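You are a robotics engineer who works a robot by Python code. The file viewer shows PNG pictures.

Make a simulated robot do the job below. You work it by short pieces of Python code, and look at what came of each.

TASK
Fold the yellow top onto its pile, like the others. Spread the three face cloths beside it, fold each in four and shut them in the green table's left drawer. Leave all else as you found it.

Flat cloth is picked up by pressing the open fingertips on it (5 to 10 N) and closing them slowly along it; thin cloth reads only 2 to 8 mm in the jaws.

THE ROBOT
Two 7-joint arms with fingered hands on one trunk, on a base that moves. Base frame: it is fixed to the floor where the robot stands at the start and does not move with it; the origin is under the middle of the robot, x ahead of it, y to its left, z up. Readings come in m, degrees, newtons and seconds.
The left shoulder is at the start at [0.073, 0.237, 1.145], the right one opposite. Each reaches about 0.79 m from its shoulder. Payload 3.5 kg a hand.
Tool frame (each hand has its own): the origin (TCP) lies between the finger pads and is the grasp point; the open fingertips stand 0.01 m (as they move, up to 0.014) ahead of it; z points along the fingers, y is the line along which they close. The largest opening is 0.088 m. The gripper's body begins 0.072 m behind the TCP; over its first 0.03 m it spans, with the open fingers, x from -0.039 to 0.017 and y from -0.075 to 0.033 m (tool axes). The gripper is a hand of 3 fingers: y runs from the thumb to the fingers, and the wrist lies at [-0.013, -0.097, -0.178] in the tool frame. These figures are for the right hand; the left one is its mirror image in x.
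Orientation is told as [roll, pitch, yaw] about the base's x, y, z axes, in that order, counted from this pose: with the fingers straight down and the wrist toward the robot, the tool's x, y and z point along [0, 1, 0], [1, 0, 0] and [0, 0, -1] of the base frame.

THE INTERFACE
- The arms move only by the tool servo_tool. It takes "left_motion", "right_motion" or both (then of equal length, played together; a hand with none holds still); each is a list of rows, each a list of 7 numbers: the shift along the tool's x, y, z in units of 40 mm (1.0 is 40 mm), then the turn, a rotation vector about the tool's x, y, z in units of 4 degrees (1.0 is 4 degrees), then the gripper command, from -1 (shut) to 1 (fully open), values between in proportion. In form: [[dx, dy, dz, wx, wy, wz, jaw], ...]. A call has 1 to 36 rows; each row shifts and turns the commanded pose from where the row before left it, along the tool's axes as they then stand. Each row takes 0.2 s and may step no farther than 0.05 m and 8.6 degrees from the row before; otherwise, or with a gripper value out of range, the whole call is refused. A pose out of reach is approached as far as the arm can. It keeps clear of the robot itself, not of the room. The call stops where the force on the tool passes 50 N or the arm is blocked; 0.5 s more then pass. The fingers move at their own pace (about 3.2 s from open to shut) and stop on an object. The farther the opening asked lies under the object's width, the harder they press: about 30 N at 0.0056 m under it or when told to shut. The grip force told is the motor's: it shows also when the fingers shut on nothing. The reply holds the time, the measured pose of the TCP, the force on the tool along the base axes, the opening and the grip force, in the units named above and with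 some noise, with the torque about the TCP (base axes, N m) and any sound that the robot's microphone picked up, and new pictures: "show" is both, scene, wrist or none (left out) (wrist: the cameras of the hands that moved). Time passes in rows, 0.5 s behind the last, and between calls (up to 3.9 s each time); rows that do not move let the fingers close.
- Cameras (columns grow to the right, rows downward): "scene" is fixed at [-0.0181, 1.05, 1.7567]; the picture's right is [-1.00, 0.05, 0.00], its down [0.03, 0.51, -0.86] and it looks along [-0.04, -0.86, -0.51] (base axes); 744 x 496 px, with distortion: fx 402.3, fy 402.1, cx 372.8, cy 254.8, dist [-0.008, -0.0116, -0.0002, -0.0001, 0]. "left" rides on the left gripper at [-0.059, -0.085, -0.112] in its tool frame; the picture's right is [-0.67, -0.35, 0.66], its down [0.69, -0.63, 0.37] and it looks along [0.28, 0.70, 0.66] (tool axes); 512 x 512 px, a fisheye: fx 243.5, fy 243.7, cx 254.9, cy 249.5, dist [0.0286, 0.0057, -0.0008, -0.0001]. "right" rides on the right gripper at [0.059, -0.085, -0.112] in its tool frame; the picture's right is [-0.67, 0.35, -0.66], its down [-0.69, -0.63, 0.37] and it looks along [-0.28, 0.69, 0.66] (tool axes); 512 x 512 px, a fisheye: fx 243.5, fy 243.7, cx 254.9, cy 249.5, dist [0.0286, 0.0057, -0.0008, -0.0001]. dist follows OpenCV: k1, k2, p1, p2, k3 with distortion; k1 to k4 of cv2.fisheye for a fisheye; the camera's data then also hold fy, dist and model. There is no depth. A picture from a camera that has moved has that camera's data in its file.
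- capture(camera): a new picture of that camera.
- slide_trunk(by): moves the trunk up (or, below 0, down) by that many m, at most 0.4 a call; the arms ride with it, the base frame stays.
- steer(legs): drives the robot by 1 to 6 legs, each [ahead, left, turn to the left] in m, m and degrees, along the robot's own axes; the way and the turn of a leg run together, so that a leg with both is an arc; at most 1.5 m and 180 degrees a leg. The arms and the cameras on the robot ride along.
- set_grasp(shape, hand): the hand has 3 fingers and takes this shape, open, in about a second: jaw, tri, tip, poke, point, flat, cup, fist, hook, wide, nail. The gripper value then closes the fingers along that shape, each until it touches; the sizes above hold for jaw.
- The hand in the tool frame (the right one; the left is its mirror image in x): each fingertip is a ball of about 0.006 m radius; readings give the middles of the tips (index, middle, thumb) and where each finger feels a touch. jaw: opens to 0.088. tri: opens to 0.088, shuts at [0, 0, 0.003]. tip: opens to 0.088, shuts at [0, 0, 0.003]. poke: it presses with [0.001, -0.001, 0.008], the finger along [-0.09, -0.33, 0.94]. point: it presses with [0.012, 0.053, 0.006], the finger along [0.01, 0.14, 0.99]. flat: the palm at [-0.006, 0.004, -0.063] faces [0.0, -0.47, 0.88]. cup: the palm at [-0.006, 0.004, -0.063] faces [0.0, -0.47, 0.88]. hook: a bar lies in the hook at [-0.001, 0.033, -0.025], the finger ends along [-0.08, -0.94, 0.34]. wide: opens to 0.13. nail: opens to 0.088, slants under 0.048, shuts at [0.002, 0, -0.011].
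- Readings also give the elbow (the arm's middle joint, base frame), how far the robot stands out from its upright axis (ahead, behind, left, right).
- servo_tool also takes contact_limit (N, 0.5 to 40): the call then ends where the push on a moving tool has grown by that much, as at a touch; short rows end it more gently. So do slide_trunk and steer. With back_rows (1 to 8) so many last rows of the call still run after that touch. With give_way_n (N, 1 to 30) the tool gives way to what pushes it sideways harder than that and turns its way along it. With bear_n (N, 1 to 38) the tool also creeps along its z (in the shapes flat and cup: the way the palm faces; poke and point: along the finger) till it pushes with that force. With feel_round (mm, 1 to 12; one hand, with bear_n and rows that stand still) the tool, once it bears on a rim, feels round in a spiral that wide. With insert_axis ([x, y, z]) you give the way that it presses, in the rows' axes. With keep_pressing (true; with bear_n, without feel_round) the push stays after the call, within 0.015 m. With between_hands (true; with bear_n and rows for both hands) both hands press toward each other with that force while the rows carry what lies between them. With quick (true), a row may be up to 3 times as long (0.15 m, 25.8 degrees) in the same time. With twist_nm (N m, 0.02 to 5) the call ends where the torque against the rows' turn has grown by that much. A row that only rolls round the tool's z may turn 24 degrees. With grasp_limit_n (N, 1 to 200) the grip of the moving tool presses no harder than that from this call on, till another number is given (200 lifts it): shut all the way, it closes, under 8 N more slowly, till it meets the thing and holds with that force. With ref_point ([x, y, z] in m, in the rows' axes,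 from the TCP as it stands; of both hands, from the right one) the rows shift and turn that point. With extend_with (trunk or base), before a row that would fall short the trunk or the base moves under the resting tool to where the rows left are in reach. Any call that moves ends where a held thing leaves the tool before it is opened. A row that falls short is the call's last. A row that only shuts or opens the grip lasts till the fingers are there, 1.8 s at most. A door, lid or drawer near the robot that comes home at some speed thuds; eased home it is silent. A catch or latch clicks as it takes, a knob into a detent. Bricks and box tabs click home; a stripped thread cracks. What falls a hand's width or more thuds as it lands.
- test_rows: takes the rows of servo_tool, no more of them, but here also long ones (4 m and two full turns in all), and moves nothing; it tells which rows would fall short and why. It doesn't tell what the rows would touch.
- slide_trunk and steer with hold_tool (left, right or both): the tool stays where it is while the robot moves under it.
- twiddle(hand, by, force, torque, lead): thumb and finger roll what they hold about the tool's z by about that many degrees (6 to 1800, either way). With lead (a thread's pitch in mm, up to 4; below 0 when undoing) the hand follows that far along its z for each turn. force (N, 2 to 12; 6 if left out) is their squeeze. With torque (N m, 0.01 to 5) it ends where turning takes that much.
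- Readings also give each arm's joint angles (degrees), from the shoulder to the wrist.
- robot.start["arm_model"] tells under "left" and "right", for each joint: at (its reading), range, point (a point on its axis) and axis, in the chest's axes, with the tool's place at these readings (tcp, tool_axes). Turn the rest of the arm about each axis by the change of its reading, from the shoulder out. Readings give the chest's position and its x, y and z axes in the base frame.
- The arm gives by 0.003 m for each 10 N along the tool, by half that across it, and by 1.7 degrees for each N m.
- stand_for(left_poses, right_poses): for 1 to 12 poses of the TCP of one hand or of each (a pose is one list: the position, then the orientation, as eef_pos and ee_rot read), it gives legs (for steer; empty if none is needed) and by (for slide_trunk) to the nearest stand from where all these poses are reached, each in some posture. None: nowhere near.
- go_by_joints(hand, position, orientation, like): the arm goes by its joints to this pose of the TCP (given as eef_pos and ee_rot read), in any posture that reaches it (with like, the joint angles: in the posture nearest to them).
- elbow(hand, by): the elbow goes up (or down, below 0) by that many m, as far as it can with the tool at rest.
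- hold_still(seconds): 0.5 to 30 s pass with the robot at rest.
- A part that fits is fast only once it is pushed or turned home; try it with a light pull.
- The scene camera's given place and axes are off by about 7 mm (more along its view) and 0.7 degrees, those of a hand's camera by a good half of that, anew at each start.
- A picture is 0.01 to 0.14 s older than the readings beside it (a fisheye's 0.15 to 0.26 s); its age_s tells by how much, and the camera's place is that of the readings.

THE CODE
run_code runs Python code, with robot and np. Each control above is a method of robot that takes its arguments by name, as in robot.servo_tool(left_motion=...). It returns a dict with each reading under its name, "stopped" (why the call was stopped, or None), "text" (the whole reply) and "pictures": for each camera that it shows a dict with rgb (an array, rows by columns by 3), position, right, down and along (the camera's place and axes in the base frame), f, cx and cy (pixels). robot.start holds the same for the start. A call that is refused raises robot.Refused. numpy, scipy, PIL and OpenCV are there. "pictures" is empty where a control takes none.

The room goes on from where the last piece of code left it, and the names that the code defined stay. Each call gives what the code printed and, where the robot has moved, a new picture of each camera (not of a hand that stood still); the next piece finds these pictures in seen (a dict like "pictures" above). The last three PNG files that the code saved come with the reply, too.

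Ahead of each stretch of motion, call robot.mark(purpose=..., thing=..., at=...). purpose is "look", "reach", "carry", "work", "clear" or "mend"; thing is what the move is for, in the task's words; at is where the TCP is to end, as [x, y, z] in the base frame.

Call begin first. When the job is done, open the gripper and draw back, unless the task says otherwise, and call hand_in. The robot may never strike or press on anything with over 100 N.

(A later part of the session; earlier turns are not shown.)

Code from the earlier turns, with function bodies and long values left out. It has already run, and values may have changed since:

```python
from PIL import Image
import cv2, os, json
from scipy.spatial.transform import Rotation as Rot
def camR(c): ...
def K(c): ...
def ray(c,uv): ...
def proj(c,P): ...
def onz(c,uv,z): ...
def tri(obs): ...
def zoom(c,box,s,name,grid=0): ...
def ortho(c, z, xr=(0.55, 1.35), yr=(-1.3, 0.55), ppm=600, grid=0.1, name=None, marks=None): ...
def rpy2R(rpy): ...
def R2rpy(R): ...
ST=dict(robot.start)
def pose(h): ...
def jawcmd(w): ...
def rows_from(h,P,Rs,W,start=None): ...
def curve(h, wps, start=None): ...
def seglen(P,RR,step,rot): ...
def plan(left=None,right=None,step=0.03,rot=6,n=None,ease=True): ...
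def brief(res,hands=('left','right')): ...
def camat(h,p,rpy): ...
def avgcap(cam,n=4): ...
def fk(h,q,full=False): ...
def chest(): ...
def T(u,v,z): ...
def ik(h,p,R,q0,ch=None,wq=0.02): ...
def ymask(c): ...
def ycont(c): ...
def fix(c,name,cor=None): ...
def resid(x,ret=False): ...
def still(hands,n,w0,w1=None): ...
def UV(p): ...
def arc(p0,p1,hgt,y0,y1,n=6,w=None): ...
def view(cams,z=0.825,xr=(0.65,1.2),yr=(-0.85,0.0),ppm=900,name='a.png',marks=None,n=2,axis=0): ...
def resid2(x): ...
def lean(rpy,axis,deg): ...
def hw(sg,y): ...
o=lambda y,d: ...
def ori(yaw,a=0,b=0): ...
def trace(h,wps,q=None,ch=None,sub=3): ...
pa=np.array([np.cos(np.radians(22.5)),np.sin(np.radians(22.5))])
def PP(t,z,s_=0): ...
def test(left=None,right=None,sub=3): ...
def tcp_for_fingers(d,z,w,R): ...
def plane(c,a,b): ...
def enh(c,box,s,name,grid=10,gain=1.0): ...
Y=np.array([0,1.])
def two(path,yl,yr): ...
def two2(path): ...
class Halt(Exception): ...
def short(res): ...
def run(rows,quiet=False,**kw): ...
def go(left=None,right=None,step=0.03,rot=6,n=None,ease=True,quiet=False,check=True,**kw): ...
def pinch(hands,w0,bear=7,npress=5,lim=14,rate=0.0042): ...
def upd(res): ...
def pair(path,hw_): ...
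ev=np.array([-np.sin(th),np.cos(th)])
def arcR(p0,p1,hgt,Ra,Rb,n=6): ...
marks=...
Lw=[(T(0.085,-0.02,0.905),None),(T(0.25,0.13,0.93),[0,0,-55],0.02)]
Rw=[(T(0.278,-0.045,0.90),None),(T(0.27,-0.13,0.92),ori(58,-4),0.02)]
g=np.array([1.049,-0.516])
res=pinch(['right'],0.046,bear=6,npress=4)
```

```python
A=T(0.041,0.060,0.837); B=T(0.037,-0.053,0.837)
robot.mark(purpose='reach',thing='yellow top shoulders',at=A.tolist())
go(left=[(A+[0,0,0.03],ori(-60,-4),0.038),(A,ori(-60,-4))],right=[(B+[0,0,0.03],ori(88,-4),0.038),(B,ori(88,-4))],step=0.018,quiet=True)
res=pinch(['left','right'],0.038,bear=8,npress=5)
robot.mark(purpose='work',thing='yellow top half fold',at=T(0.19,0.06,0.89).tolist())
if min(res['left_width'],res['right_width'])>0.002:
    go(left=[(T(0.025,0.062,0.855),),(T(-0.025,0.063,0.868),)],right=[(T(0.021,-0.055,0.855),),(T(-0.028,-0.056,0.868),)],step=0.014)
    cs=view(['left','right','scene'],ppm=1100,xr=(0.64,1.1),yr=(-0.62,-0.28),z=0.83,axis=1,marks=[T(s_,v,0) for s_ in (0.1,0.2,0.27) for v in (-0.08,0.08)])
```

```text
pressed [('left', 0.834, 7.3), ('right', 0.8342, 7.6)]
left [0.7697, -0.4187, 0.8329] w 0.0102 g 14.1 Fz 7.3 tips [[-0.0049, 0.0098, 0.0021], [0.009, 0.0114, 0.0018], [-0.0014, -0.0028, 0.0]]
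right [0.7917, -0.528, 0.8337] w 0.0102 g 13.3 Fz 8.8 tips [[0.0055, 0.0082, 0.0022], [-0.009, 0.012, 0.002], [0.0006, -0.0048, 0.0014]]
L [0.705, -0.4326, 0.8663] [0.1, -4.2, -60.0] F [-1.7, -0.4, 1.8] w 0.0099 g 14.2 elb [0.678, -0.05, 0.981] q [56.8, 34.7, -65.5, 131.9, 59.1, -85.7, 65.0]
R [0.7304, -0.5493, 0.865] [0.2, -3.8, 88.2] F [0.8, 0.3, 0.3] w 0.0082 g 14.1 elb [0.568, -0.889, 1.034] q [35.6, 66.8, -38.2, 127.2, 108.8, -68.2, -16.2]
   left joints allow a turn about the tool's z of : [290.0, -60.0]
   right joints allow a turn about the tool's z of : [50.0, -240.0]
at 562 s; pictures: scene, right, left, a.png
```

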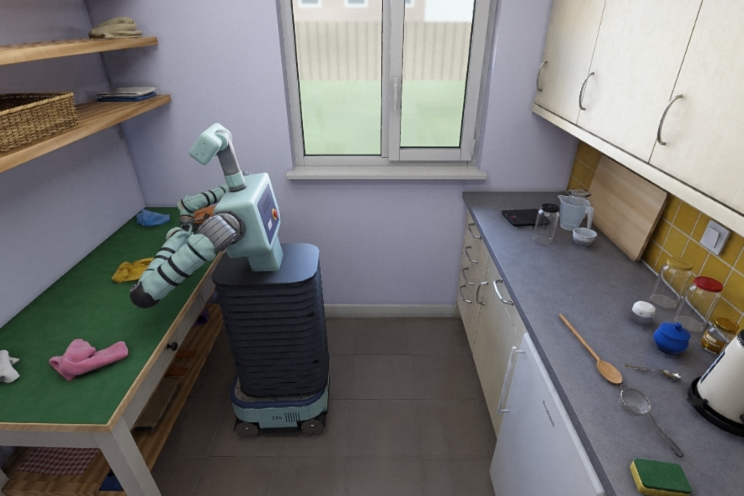

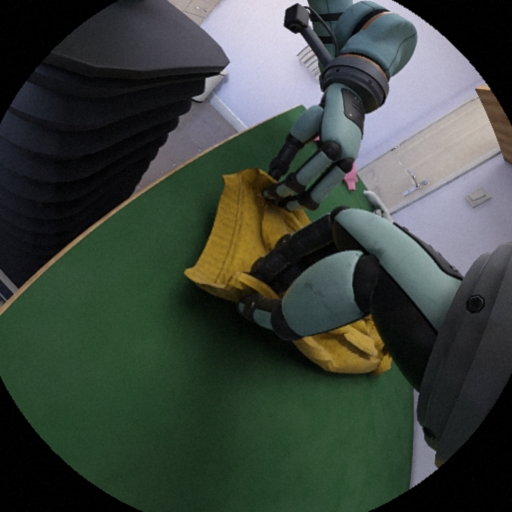

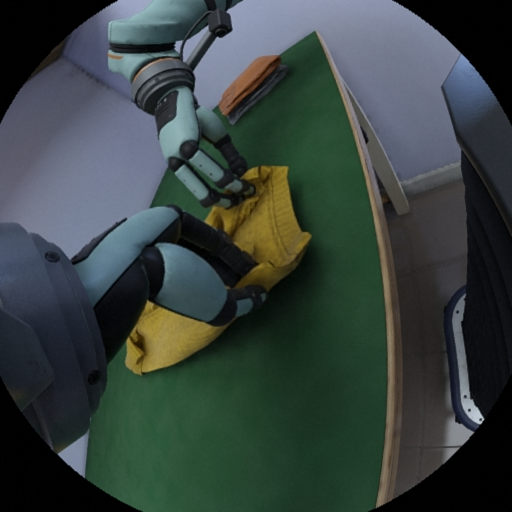

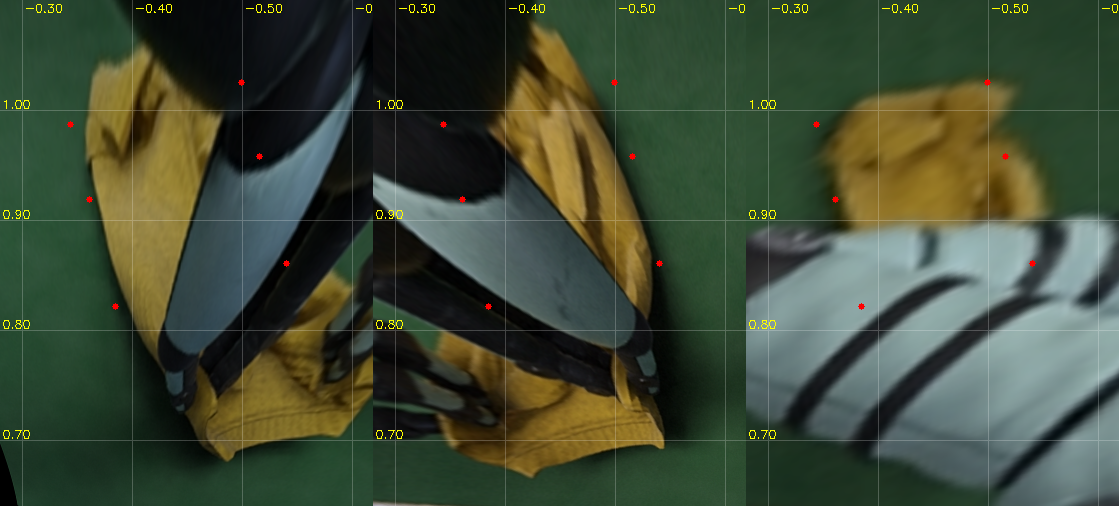

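```python
path=[(-0.012,0.9,8),(0.04,0.943,25),(0.1,0.96,42),(0.15,0.94,40),(0.186,0.902,32)]
Lw=[(T(s_,0.064,z),lean(ori(-60,-4),ev,d)) for s_,z,d in path]
Rw=[(T(s_-0.003,-0.057,z),lean(ori(y,-4),ev,d)) for (s_,z,d),y in zip(path,(88,85,82,80,78))]
go(left=Lw,right=Rw,step=0.016,rot=5)
marks=[T(s_,v,0) for s_ in (0.105,0.19,0.275) for v in (-0.08,0.08)]
cs=view(['left','right'],ppm=1400,xr=(0.78,1.08),yr=(-0.58,-0.3),z=0.835,axis=1,marks=marks)
```

```text
L [0.9089, -0.3796, 0.9018] [-30.8, 5.1, -60.1] F [-0.4, -0.1, 2.6] w 0.0099 g 14.1 elb [0.723, -0.082, 1.044] q [70.6, 31.9, -49.2, 68.1, 124.4, -84.7, 14.4]
R [0.9351, -0.4985, 0.9024] [28.6, 10.3, 79.2] F [-1.1, -0.7, -0.3] w 0.0078 g 13.8 elb [0.741, -0.679, 1.077] q [78.4, 28.4, -48.3, 42.2, 139.3, -114.3, -3.5]
   left joints allow a turn about the tool's z of : [40.0, -130.0]
   right joints allow a turn about the tool's z of : [150.0, -10.0]
at 567 s; pictures: scene, right, left, a.png
```

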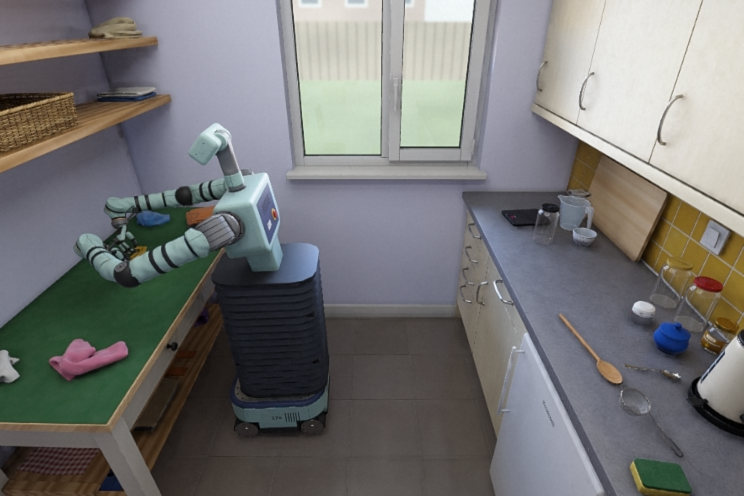

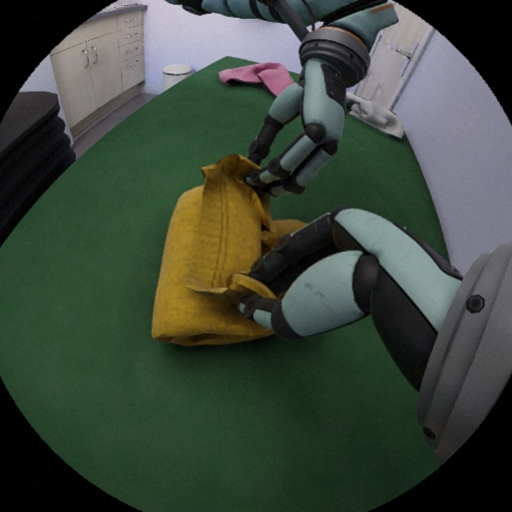

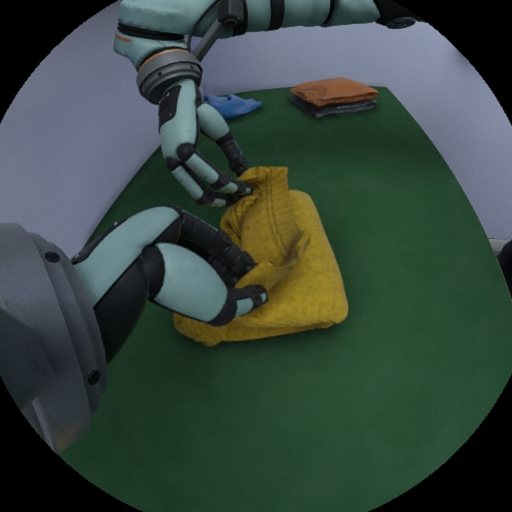

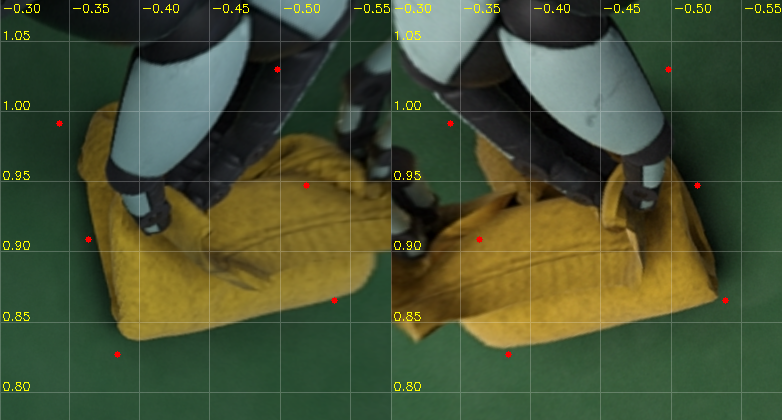

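```python
robot.mark(purpose='clear',thing='yellow top',at=T(0.2,0.12,0.96).tolist())
go(left=[(T(0.192,0.068,0.903),lean(ori(-60,-4),ev,29),0.036)],right=[(T(0.189,-0.061,0.903),lean(ori(78,-4),ev,29),0.036)],n=5,quiet=True)
go(left=[(T(0.215,0.082,0.935),lean(ori(-55,-4),ev,15)),(T(0.19,0.15,0.96),[0,0,-35],0.04)],right=[(T(0.21,-0.075,0.935),lean(ori(72,-4),ev,15)),(T(0.19,-0.15,0.96),[0,0,55],0.04)],step=0.018,quiet=True)
cs=view(['left','right'],ppm=1600,xr=(0.8,1.08),yr=(-0.58,-0.3),z=0.84,axis=1,marks=marks)
```

```text
at 571 s; pictures: scene, right, left, a.png
```

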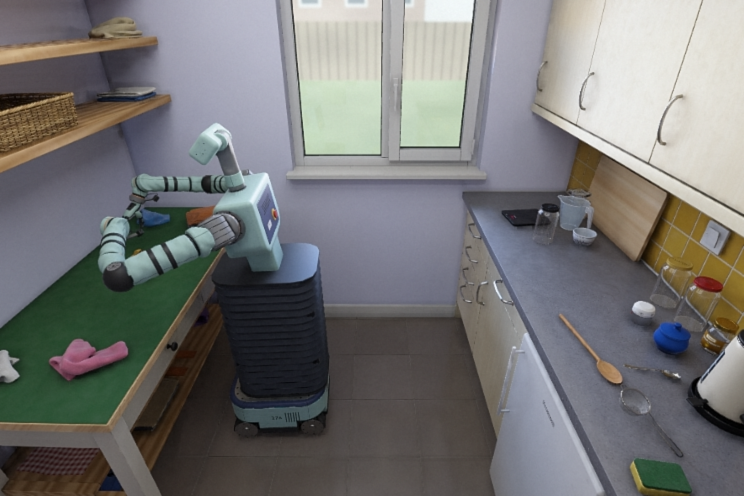

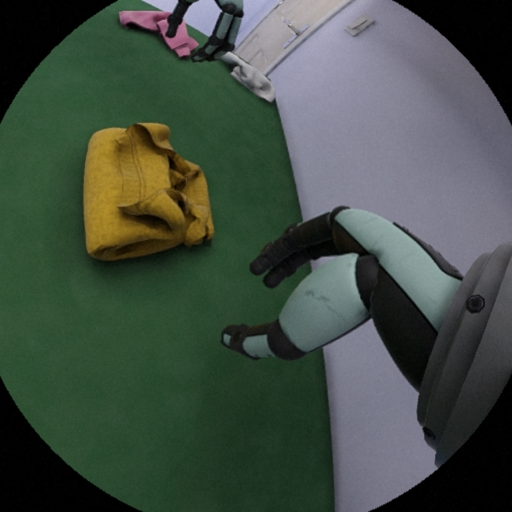

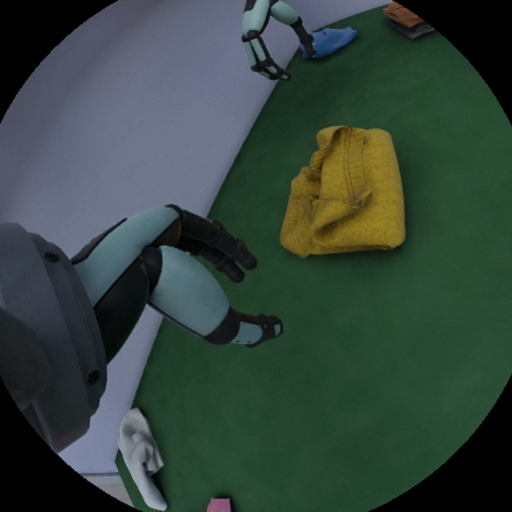

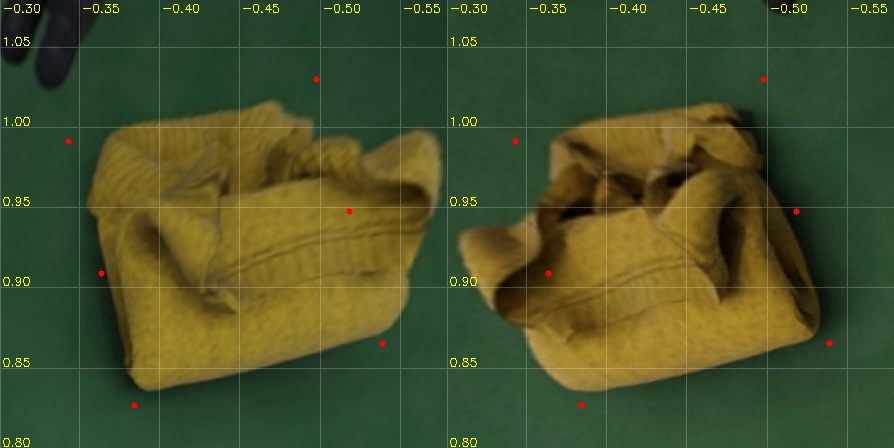

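```python
lc,rc=fix(avgcap('left',4),'left'),fix(avgcap('right',4),'right')
a=enh(lc,(275,118,415,263),5,None); b=enh(rc,(78,118,218,263),5,None); Image.fromarray(np.hstack([a,b])).save('a.png')
def stereo(ca,cb,xr,yr,zs,ppm=700,win=7):
    best=None;Z=None;As=[]
    for z in zs:
        A=ortho(ca,z,xr,yr,ppm,grid=0).astype(np.float32); B=ortho(cb,z,xr,yr,ppm,grid=0).astype(np.float32)
        f=lambda I:(lambda L:L-cv2.GaussianBlur(L,(0,0),5))(np.log(I.mean(2)+10))
        a_,b_=f(A),f(B); g=lambda x:cv2.GaussianBlur(x,(0,0),win)
        ca_=A/(A.sum(2,keepdims=True)+1); cb_=B/(B.sum(2,keepdims=True)+1)
        sc=g(a_*b_)/np.sqrt(g(a_*a_)*g(b_*b_)+1e-9)-4*g(np.abs(ca_-cb_).sum(2))
        if best is None: best=sc;Z=np.full(sc.shape,z)
        else: m=sc>best; best[m]=sc[m]; Z[m]=z
    return Z,best
Z,sc=stereo(lc,rc,(0.83,1.03),(-0.53,-0.35),np.arange(0.824,0.905,0.002))
print(np.round((Z[::10,::10]-0.822)*1000).astype(int))
```

```text
[[ 8 10 10 10  8  4  6 18 20 70 68 64 64]
 [18 18 18 10 10  6 10 20 20 70 68 26 44]
 [18 18 20 18 14 14 24 24 74 72 82 28 48]
 [16 18 20 20 22 24 32 32 30 82 82 82 80]
 [16 16 72 82 72 74 36 36 32 12 20 36 80]
 [82 82 82 82 12 32 34 38 36 16 16 24 62]
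 [82 16  6  8 12 32 32 38 38 36 46 44 62]
 [50 32 10 36 36 32 50 50 50 56 66 40 44]
 [50 50 16 38 38 58 52 56 56 58 66 42 48]
 [50 50 18 20 44 50 50 54 58 58 10 26 26]
 [48 38 36  4 46 48 50 52 54  8  4 18 18]
 [38 38 38 38 46 48  4  2  2  2 18 18 14]
 [36 34 34 26 20 20 20 28 28 24 18 18 20]
 [34 32 26 24 22 22 24 30 44 32 22 18 18]]
at 571 s; pictures: a.png
```

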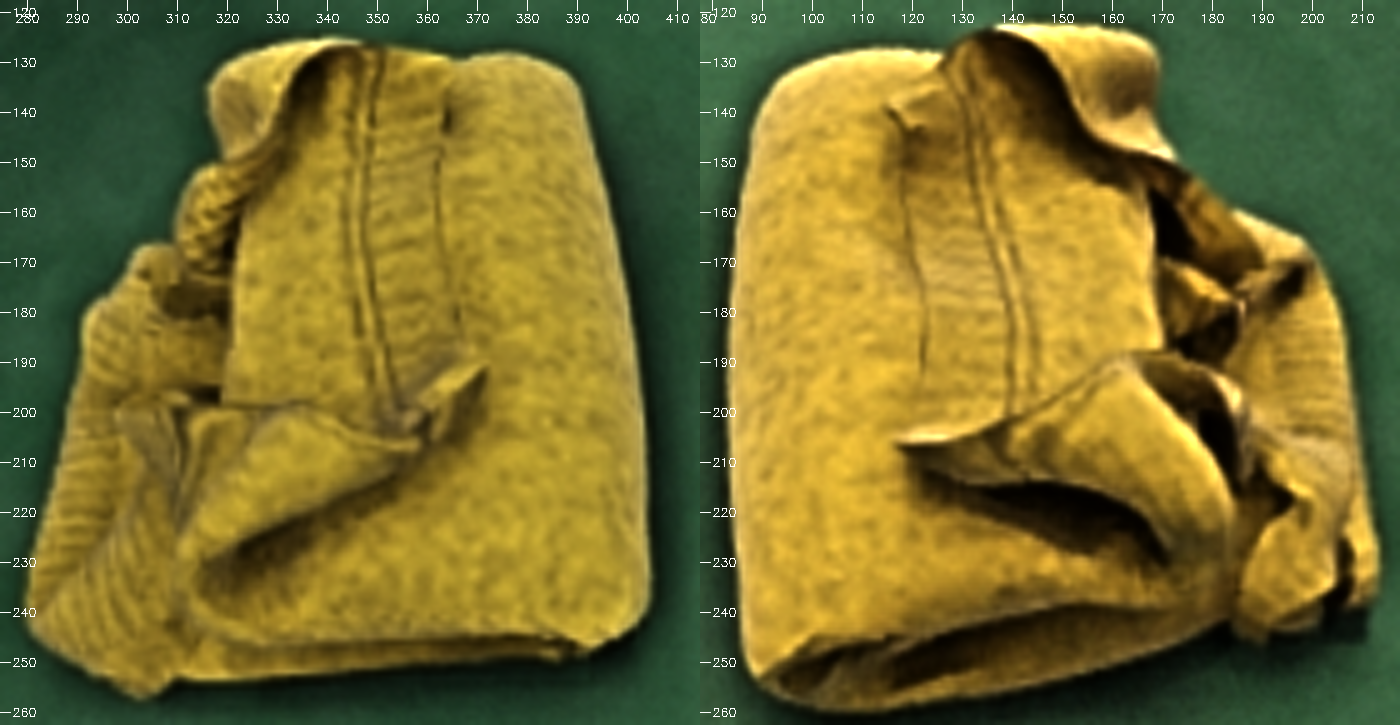

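```python
Rs=lean(ori(100),ev,-28)
robot.mark(purpose='work',thing='yellow top collar',at=T(0.265,0.003,0.862).tolist())
go(right=[(T(0.125,-0.05,0.93),lean(ori(85),ev,-18),0.058),(T(0.122,0.002,0.885),Rs),(T(0.135,0.003,0.873),Rs)],step=0.018,quiet=True)
go(right=[(T(0.185,0.003,0.874),),(T(0.23,0.003,0.869),),(T(0.268,0.003,0.861),)],step=0.012,quiet=True)
go(right=[(T(0.275,0.0,0.89),),(T(0.22,-0.11,0.94),ori(50),0.04)],step=0.02,quiet=True)
cs=view(['left','right'],ppm=1600,xr=(0.8,1.08),yr=(-0.58,-0.3),z=0.84,axis=1,marks=marks)
```

```text
at 581 s; pictures: scene, right, a.png
```

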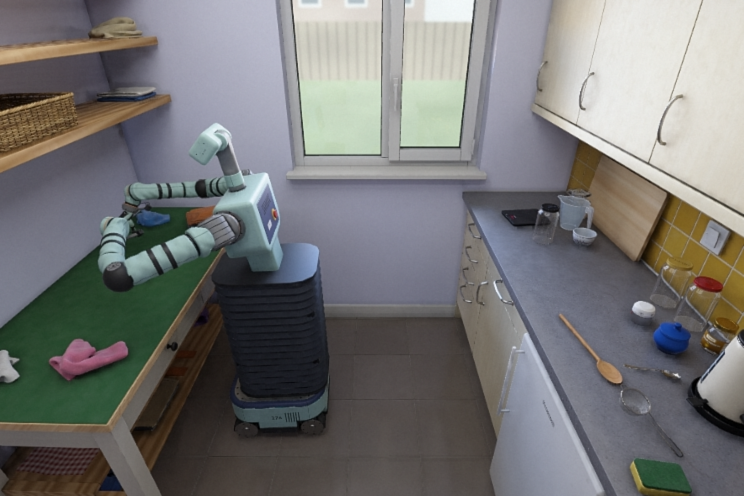

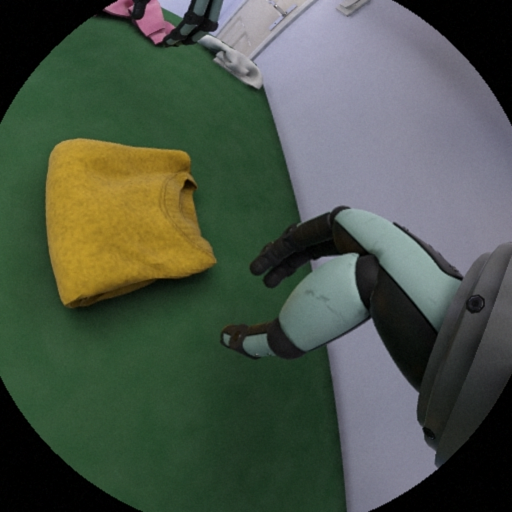

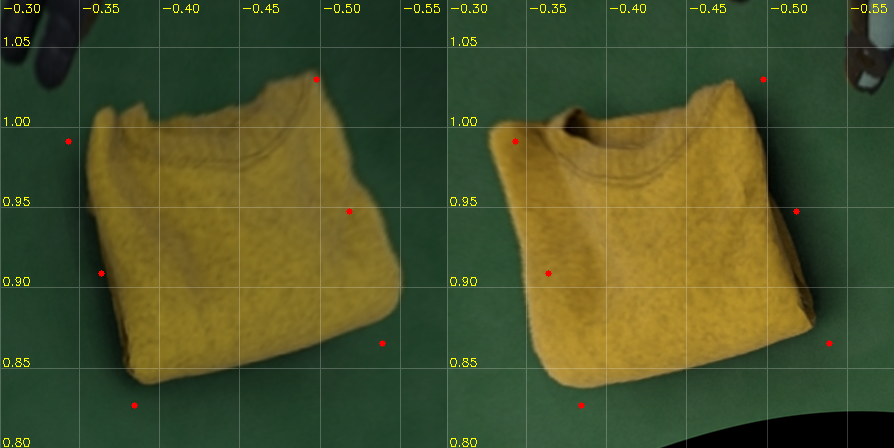

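```python
def chest_at(x,y,hd,dz=0):
    bx,by,bh=ST['robot x, y, heading']; cp,cR=chest()
    Rb=Rot.from_euler('z',bh,degrees=True).as_matrix(); Rn=Rot.from_euler('z',hd,degrees=True).as_matrix()
    return np.array([x,y,dz])+Rn@Rb.T@(cp-np.array([bx,by,0])),Rn@Rb.T@cR
pn=np.array([-pa[1],pa[0]])
def pile_wps(sg):
    o=(lambda d:lean(ori(22-62,-6),pn,d)) if sg>0 else (lambda d:lean(ori(22+62,8),pn,d))
    return [(PP(-0.04,1.05,sg*0.06+0.12),o(0)),(PP(-0.055,1.03,sg*0.06),o(0)),(PP(0.02,0.96,sg*0.06),o(-5)),(PP(0.06,0.89,sg*0.06),o(-8))]
for b in ((0.375,-0.55,-15),(0.375,-0.55,-25),(0.375,-0.60,-25)):
    ch=chest_at(*b); print(b)
    trace('left',pile_wps(1),q=np.array([70,20,-55,70,90,-70,10.]),ch=ch); trace('right',pile_wps(-1),q=np.array([55,40,-30,80,115,-90,-20.]),ch=ch)
```

```text
(0.375, -0.55, -15)
[ 0.692 -0.807  1.05 ] [ 117.   18.  -76.  107.   93. -100.  125.] err 0.0 elb [ 0.77 -0.48  1.25] wr [ 0.61 -0.72  1.22] cam [ 0.58 -0.79  1.15]
[ 0.724 -0.924  1.03 ] [115.  -2. -75.  70.  85. -89. 104.] err 0.0 elb [ 0.72 -0.56  1.21] wr [ 0.64 -0.84  1.2 ] cam [ 0.61 -0.91  1.13]
[ 0.794 -0.895  0.96 ] [102.   2. -78.  72.  70. -86.  98.] err 0.0 elb [ 0.75 -0.53  1.15] wr [ 0.7  -0.82  1.12] cam [ 0.67 -0.88  1.05]
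[ 0.83 -0.88  0.89] [ 90.   1. -77.  68.  56. -81.  92.] err 0.0 elb [ 0.75 -0.52  1.09] wr [ 0.73 -0.8   1.05] cam [ 0.71 -0.87  0.98]
[ 0.738 -0.918  1.05 ] [  69.   78.  -40.  102.  154. -108.  -20.] err 0.0 elb [ 0.48 -1.09  1.16] wr [ 0.74 -0.99  1.24] cam [ 0.67 -0.98  1.17]
[ 0.77  -1.034  1.03 ] [  71.   76.  -46.   76.  158. -120.  -37.] err 0.0 elb [ 0.5  -1.08  1.16] wr [ 0.78 -1.11  1.22] cam [ 0.7  -1.1   1.15]
[ 0.839 -1.006  0.96 ] [  65.   58.  -33.   65.  140. -117.  -42.] err 0.0 elb [ 0.55 -1.05  1.09] wr [ 0.83 -1.08  1.15] cam [ 0.76 -1.07  1.08]
[ 0.876 -0.99   0.89 ] [  61.   45.  -23.   55.  124. -114.  -52.] err 0.0 elb [ 0.58 -1.01  1.04] wr [ 0.86 -1.07  1.07] cam [ 0.8  -1.06  1.  ]
(0.375, -0.55, -25)
[ 0.692 -0.807  1.05 ] [ 118.   28.  -80.  116.   97. -102.  134.] err 0.0 elb [ 0.79 -0.51  1.27] wr [ 0.61 -0.72  1.22] cam [ 0.58 -0.79  1.15]
[ 0.724 -0.924  1.03 ] [113.  10. -78.  83.  88. -95. 114.] err 0.0 elb [ 0.76 -0.58  1.22] wr [ 0.64 -0.84  1.2 ] cam [ 0.61 -0.91  1.13]
[ 0.794 -0.895  0.96 ] [ 98.  15. -77.  85.  72. -95. 108.] err 0.0 elb [ 0.79 -0.55  1.14] wr [ 0.7  -0.82  1.12] cam [ 0.67 -0.88  1.05]
[ 0.83 -0.88  0.89] [ 84.  14. -74.  81.  56. -92. 100.] err 0.0 elb [ 0.79 -0.53  1.07] wr [ 0.73 -0.8   1.05] cam [ 0.71 -0.87  0.98]
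[ 0.738 -0.918  1.05 ] [  81.   61.  -48.   92.  152. -112.  -20.] err 0.0 elb [ 0.48 -1.07  1.16] wr [ 0.74 -0.99  1.24] cam [ 0.67 -0.98  1.17]
[ 0.77  -1.034  1.03 ] [  83.   58.  -50.   62.  156. -127.  -37.] err 0.0 elb [ 0.5  -1.06  1.15] wr [ 0.78 -1.11  1.22] cam [ 0.7  -1.1   1.15]
[ 0.839 -1.006  0.96 ] [  77.   39.  -33.   47.  133. -124.  -46.] err 0.0 elb [ 0.56 -1.01  1.1 ] wr [ 0.83 -1.08  1.15] cam [ 0.76 -1.07  1.08]
[ 0.876 -0.99   0.89 ] [  77.   25.  -16.   27.  108. -117.  -64.] err 0.0 elb [ 0.59 -0.96  1.08] wr [ 0.86 -1.07  1.07] cam [ 0.8  -1.06  1.  ]
(0.375, -0.6, -25)
[ 0.692 -0.807  1.05 ] [ 118.   35.  -80.  127.   98. -103.  139.] err 0.0 elb [ 0.81 -0.52  1.28] wr [ 0.61 -0.72  1.22] cam [ 0.58 -0.79  1.15]
[ 0.724 -0.924  1.03 ] [114.  19. -81.  97.  89. -96. 122.] err 0.0 elb [ 0.78 -0.59  1.24] wr [ 0.64 -0.84  1.2 ] cam [ 0.61 -0.91  1.13]
[ 0.794 -0.895  0.96 ] [ 97.  23. -79.  99.  73. -98. 114.] err 0.0 elb [ 0.82 -0.56  1.15] wr [ 0.7  -0.82  1.12] cam [ 0.67 -0.88  1.05]
[ 0.83 -0.88  0.89] [ 80.  22. -74.  95.  57. -98. 104.] err 0.0 elb [ 0.81 -0.53  1.06] wr [ 0.73 -0.8   1.05] cam [ 0.71 -0.87  0.98]
[ 0.738 -0.918  1.05 ] [  82.   58.  -48.   98.  148. -108.  -14.] err 0.0 elb [ 0.5  -1.11  1.15] wr [ 0.74 -0.99  1.24] cam [ 0.67 -0.98  1.17]
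[ 0.77  -1.034  1.03 ] [  82.   58.  -50.   74.  153. -119.  -31.] err 0.0 elb [ 0.5  -1.11  1.15] wr [ 0.78 -1.11  1.22] cam [ 0.7  -1.1   1.15]
[ 0.839 -1.006  0.96 ] [  75.   40.  -38.   60.  134. -117.  -39.] err 0.0 elb [ 0.55 -1.06  1.09] wr [ 0.83 -1.08  1.15] cam [ 0.76 -1.07  1.08]
[ 0.876 -0.99   0.89 ] [  71.   27.  -27.   46.  116. -113.  -52.] err 0.0 elb [ 0.58 -1.02  1.05] wr [ 0.86 -1.07  1.07] cam [ 0.8  -1.06  1.  ]
at 581 s; pictures: none, as the robot has not moved
```

```python
A=T(0.237,0.060,0.84); B=T(0.234,-0.055,0.84)
robot.mark(purpose='reach',thing='folded yellow top',at=A.tolist())
go(left=[(A+[0,0,0.05],ori(-58,-8),0.046),(A,ori(-58,-8))],right=[(B+[0,0,0.05],ori(86,-8),0.046),(B,ori(86,-8))],step=0.016,quiet=True)
res=pinch(['left','right'],0.046,bear=8,npress=6,lim=16)
```

```text
pressed [('left', 0.8361, 5.6), ('right', 0.8371, 9.1)]
left [0.9598, -0.3747, 0.8372] w 0.0129 g 15.9 Fz 7.8 tips [[-0.0052, 0.0139, 0.0024], [0.0093, 0.0147, 0.0046], [-0.0022, -0.0022, -0.0007]]
right [0.9842, -0.4797, 0.8377] w 0.018 g 16.0 Fz 8.8 tips [[0.0048, 0.0185, 0.0024], [-0.0085, 0.0174, 0.003], [0.0014, -0.0021, -0.0012]]
at 590 s; pictures: scene, right, left
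```

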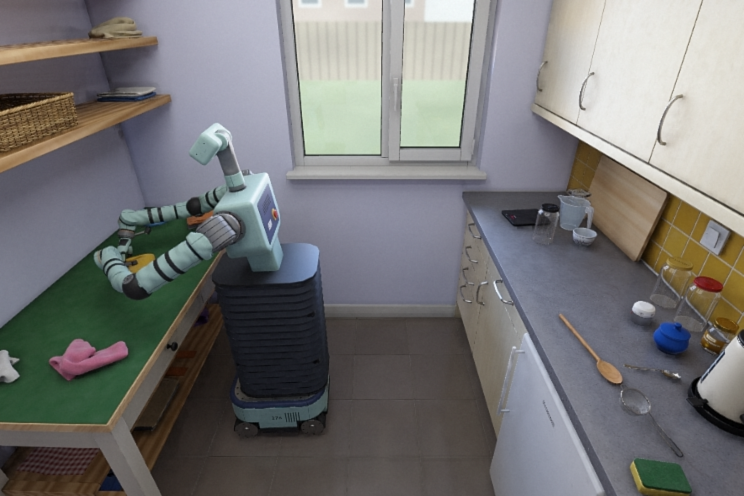

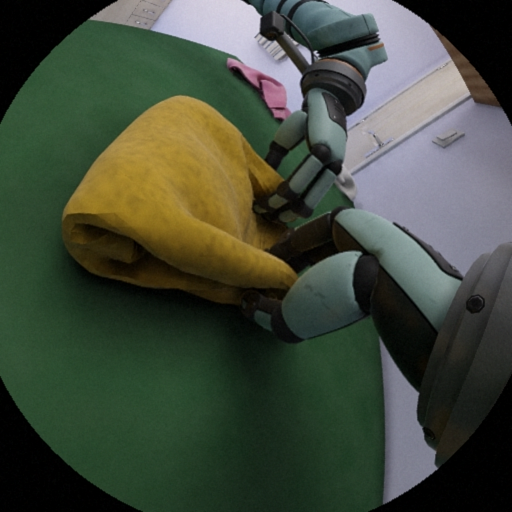

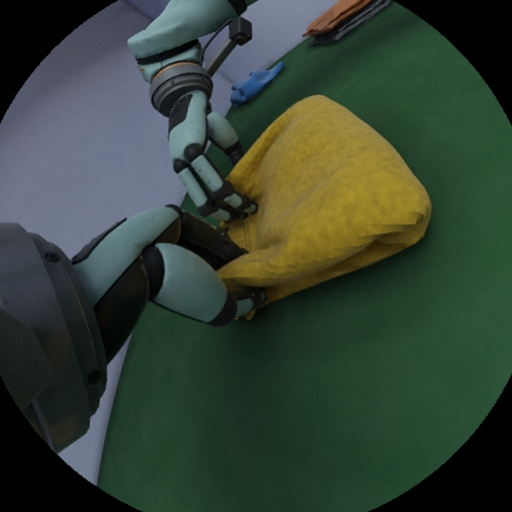

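```python
robot.mark(purpose='carry',thing='folded yellow top',at=PP(0.05,0.89).tolist())
go(left=[(T(0.232,0.059,0.88),)],right=[(T(0.229,-0.054,0.88),)],step=0.01)
lc,rc=fix(avgcap('left',2),'left'),fix(avgcap('right',2),'right')
a=enh(lc,(180,170,400,350),3,None,grid=20); b=enh(rc,(110,170,330,350),3,None,grid=20); Image.fromarray(np.hstack([a,b])).save('a.png')
```

```text
L [0.9548, -0.3742, 0.8775] [-0.1, -8.3, -58.3] F [-0.3, -6.1, 0.4] w 0.0088 g 15.9 elb [0.705, -0.051, 1.029] q [65.3, 36.9, -52.3, 84.7, 85.9, -58.4, 9.0]
R [0.9793, -0.4843, 0.8763] [0.0, -8.2, 86.1] F [-0.7, 6.7, 0.4] w 0.0126 g 15.8 elb [0.714, -0.716, 1.026] q [65.8, 31.2, -36.1, 58.2, 118.8, -87.5, -37.0]
   left joints allow a turn about the tool's z of : [70.0, -140.0]
   right joints allow a turn about the tool's z of : [160.0, -30.0]
at 593 s; pictures: scene, right, left, a.png
```

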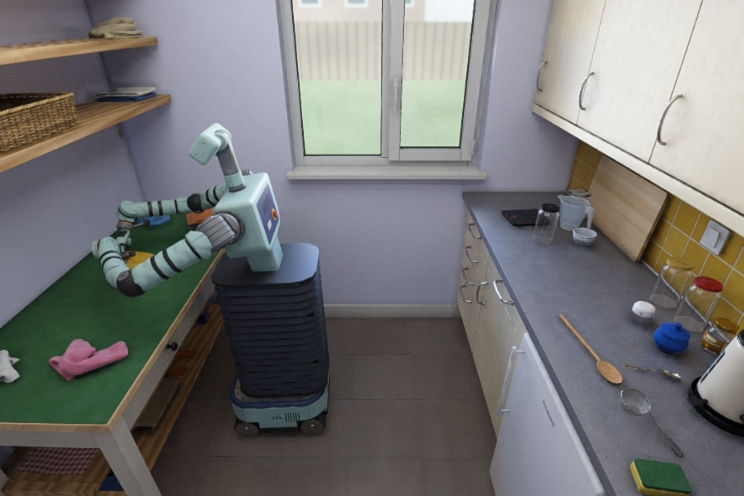

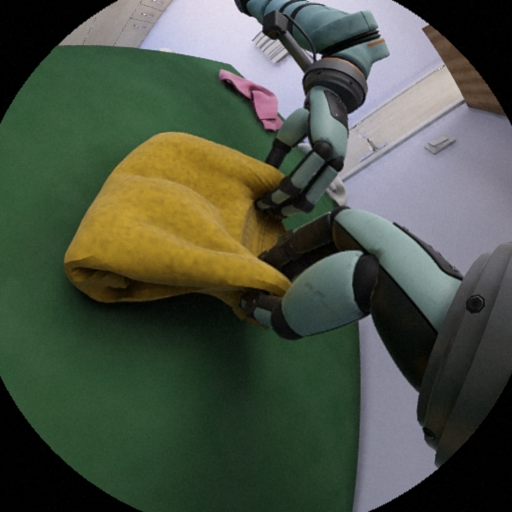

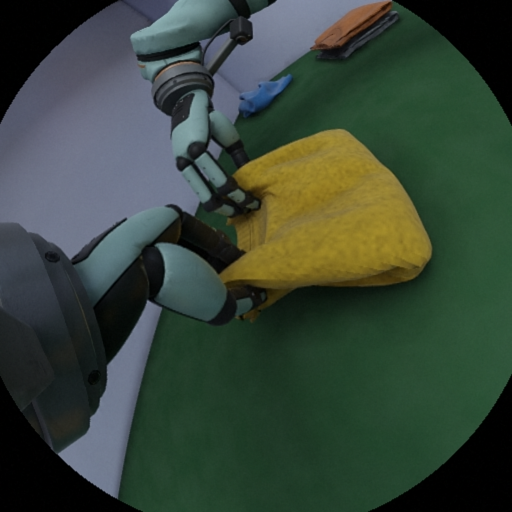

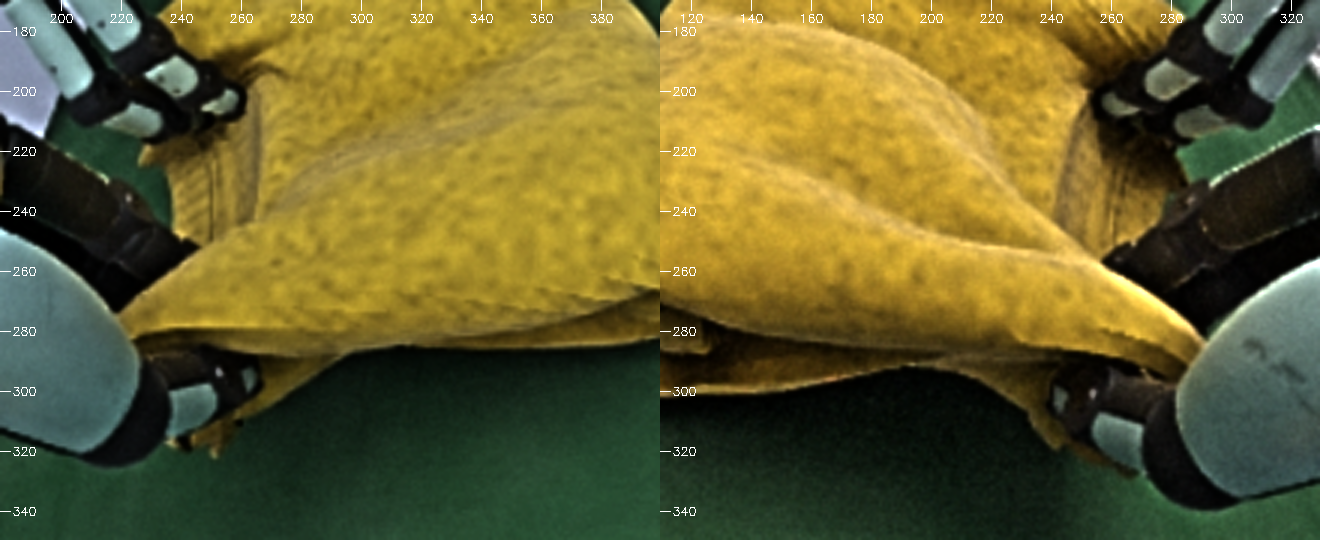

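```python
def hold(c,z,ang,hw_=0.0535,tl=-8,tr=-8,d=0):
    n=np.array([-np.sin(np.radians(ang)),np.cos(np.radians(ang))]); c=np.array(c[:2],float)
    return (np.r_[c+hw_*n,z],lean(ori(ang-72,tl),n,d)),(np.r_[c-hw_*n,z],lean(ori(ang+72,tr),n,d))
def hp(*a): return [x[0] for x in a],[x[1] for x in a]
Lw,Rw=hp(hold(T(0.215,0.0025,0),0.915,14),hold(T(0.17,0.0025,0),0.975,14),hold(T(0.13,0.0025,0),1.03,14,tl=-10,tr=0))
go(left=Lw,right=Rw,step=0.016)
```

```text
L [0.8567, -0.4015, 1.0288] [0.0, -9.4, -58.0] F [0.8, -4.1, 0.6] w 0.0085 g 16.3 elb [0.718, -0.024, 1.113] q [78.5, 47.2, -50.9, 113.0, 90.9, -73.8, 43.7]
R [0.882, -0.5063, 1.0294] [-0.2, -0.1, 86.1] F [-0.4, 5.1, 0.6] w 0.0116 g 16.3 elb [0.699, -0.798, 1.106] q [73.1, 52.3, -39.2, 95.3, 130.0, -96.3, -2.0]
   left joints allow a turn about the tool's z of : [100.0, -90.0]
   right joints allow a turn about the tool's z of : [170.0, -40.0]
at 601 s; pictures: scene, right, left
```

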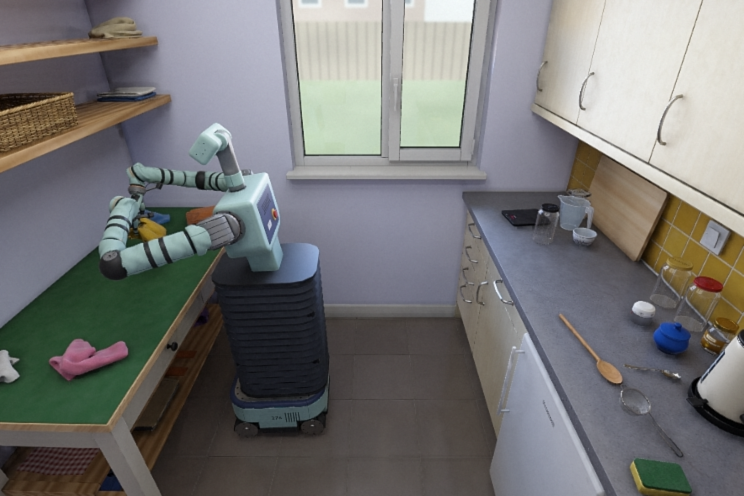

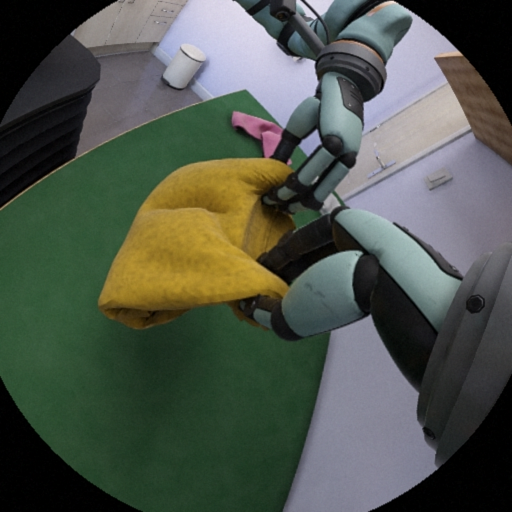

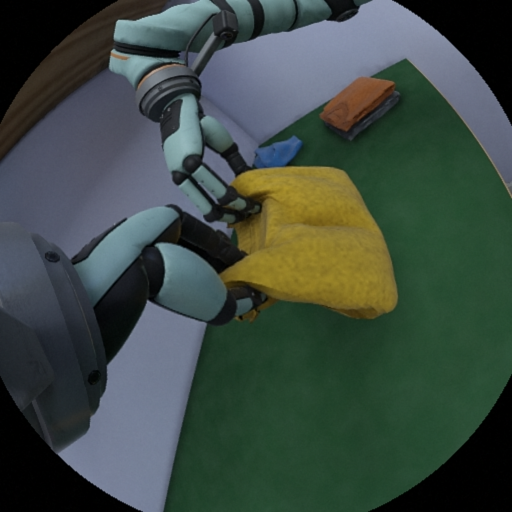

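```python
res=upd(robot.steer(legs=[[0.02,-0.135,-20]])); brief(res); print(res['robot x, y, heading'])
lc,rc=fix(avgcap('left',3),'left'),fix(avgcap('right',3),'right')
a=enh(lc,(220,60,420,340),3,None,grid=20); b=enh(rc,(90,100,300,380),3,None,grid=20); Image.fromarray(np.hstack([a,b])).save('a.png')
```

```text
L [0.8211, -0.7042, 1.0292] [0.2, -9.8, -78.2] F [-1.7, -3.5, 1.1] w 0.0085 g 16.3 elb [0.821, -0.301, 1.113] q [78.4, 47.2, -50.8, 113.3, 90.5, -73.6, 43.7]
R [0.8083, -0.8109, 1.0293] [-0.1, -0.1, 65.9] F [2.2, 5.1, 0.6] w 0.0116 g 16.1 elb [0.536, -1.022, 1.106] q [73.0, 52.4, -39.2, 95.4, 130.0, -96.3, -1.9]
[0.3677, -0.5358, -20.2]
at 605 s; pictures: scene, right, left, a.png
```

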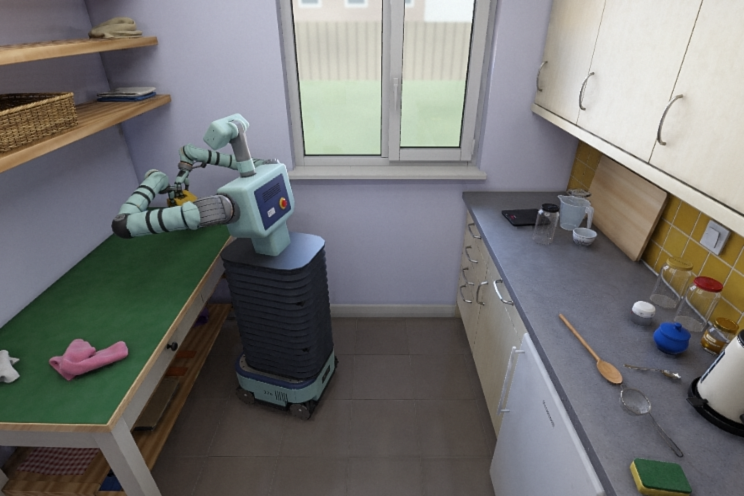

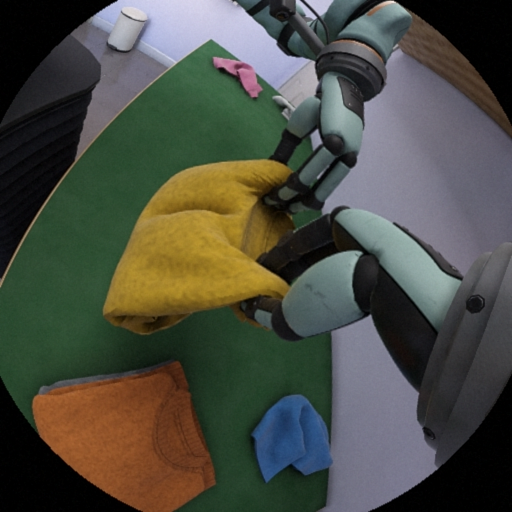

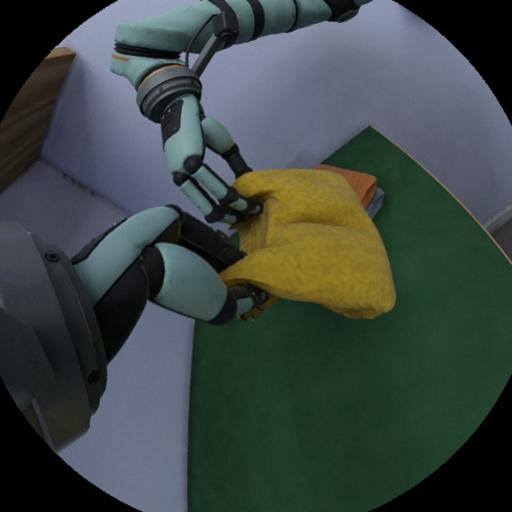

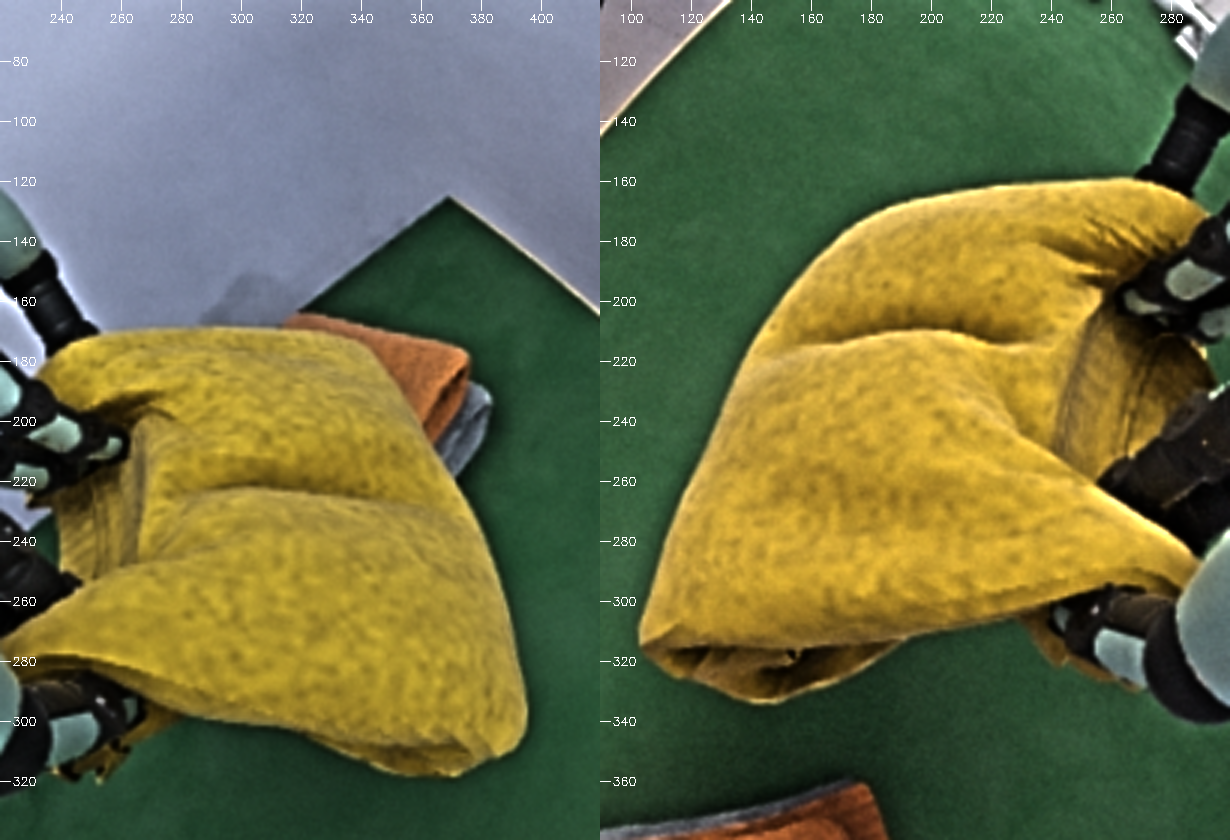

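```python
x,e=tri([(lc,(340,174)),(rc,(105,309))]); print('fold corner',x,e,x-pose('right')[0])
x,e=tri([(lc,(394,295)),(rc,(175,178))]); print('fold corner L',x,e,x-pose('left')[0])
print('pile',onz(rc,[(179,362),(215,483)],0.85),onz(rc,[(35,400)],0.858),tri([(lc,(375,178)),(rc,(35,400))]))
print('table corner',onz(lc,[(369,126),(316,167)],0.822))
res=upd(robot.elbow(hand='right',by=-0.11)); brief(res,['right'])
Lw,Rw=hp(hold([0.825,-0.86],1.02,10,tl=-14,tr=8),hold(PP(0.03,0,0.006),0.99,22,tl=-16,tr=14),hold(PP(0.04,0,0.006),0.94,22,tl=-16,tr=12),hold(PP(0.05,0,0.006),0.89,22,tl=-12,tr=8))
trace('right',Rw); trace('left',Lw); test(left=Lw,right=Rw);
```

```text
fold corner [ 0.7318 -0.8279  0.9715] [0.0006 0.0006] [-0.0765 -0.017  -0.0578]
fold corner L [ 0.7524 -0.6856  0.9638] [0.0019 0.0019] [-0.0687  0.0186 -0.0654]
pile [[ 0.8441 -0.8446  0.85  ]
 [ 0.9091 -1.0093  0.85  ]] [[ 0.6886 -0.9191  0.858 ]] (array([ 0.6893, -0.9188,  0.8594]), array([0.0006, 0.0006]))
table corner [[ 0.6026 -1.118   0.822 ]
 [ 0.7637 -1.1269  0.822 ]]
R [0.8088, -0.8087, 1.0294] [0.1, -0.5, 65.8] F [0.0, 3.8, 0.1] w 0.0116 g 15.7 elb [0.581, -0.923, 0.999] q [61.5, 22.1, -2.8, 94.7, 132.6, -150.6, 28.7]
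[ 0.834 -0.913  1.02 ] [  80.   49.  -43.   67.  144. -120.  -25.] err 0.0 elb [ 0.56 -1.01  1.13] wr [ 0.84 -0.99  1.21] cam [ 0.77 -0.97  1.14]
[ 0.843 -0.991  0.99 ] [  84.   45.  -47.   46.  144. -131.  -46.] err 0.0 elb [ 0.58 -0.99  1.14] wr [ 0.86 -1.04  1.19] cam [ 0.79 -1.05  1.12]
[ 0.853 -0.987  0.94 ] [  79.   39.  -38.   39.  133. -130.  -52.] err 0.0 elb [ 0.59 -0.97  1.11] wr [ 0.87 -1.04  1.13] cam [ 0.8  -1.05  1.07]
[ 0.862 -0.983  0.89 ] [  82.   27.  -18.   15.  109. -128.  -69.] err 0.0 elb [ 0.62 -0.92  1.11] wr [ 0.88 -1.05  1.08] cam [ 0.81 -1.06  1.01]
[ 0.816 -0.807  1.02 ] [ 87.  29. -60. 101.  69. -78.  71.] err 0.0 elb [ 0.82 -0.4   1.11] wr [ 0.76 -0.68  1.17] cam [ 0.71 -0.74  1.11]
[ 0.803 -0.891  0.99 ] [ 91.  11. -66.  82.  57. -81.  87.] err 0.0 elb [ 0.78 -0.49  1.11] wr [ 0.72 -0.77  1.13] cam [ 0.69 -0.84  1.07]
[ 0.813 -0.888  0.94 ] [ 85.  10. -68.  81.  49. -76.  86.] err 0.0 elb [ 0.78 -0.49  1.08] wr [ 0.73 -0.77  1.08] cam [ 0.69 -0.84  1.02]
[ 0.822 -0.884  0.89 ] [ 81.   8. -69.  74.  48. -71.  80.] err 0.0 elb [ 0.77 -0.49  1.05] wr [ 0.75 -0.77  1.04] cam [ 0.71 -0.84  0.98]
12 rows: ['every row is in reach']
at 607 s; pictures: scene
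```

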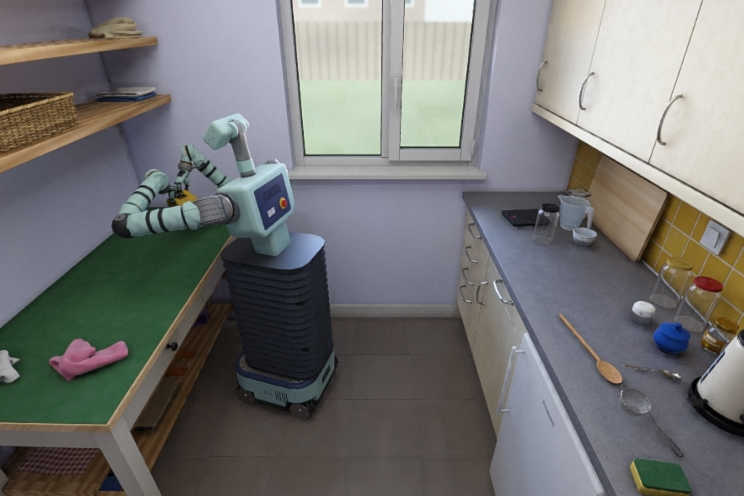

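```python
Lw,Rw=hp(hold([0.818,-0.85],1.02,8,tl=-14,tr=8,d=-3),hold(PP(0.008,0,0.012),0.975,21,tl=-17,tr=15,d=-6))
go(left=Lw,right=Rw,step=0.014,rot=4)
cs=view(['left','right'],ppm=1400,xr=(0.62,0.98),yr=(-1.14,-0.78),z=0.86,axis=1)
```

```text
L [0.7817, -0.8954, 0.9754] [6.0, -18.9, -52.8] F [2.1, -4.1, 1.0] w 0.0085 g 15.6 elb [0.767, -0.504, 1.082] q [86.8, 7.4, -65.3, 86.1, 49.4, -89.1, 88.4]
R [0.8194, -0.9946, 0.9759] [-5.6, 13.0, 92.0] F [-0.8, 7.0, 0.4] w 0.0112 g 16.3 elb [0.547, -1.006, 1.074] q [68.1, 45.0, -21.3, 64.9, 136.0, -141.1, -33.4]
   left joints allow a turn about the tool's z of : [110.0, -50.0]
   right joints allow a turn about the tool's z of : [150.0, -40.0]
at 612 s; pictures: scene, right, left, a.png
```

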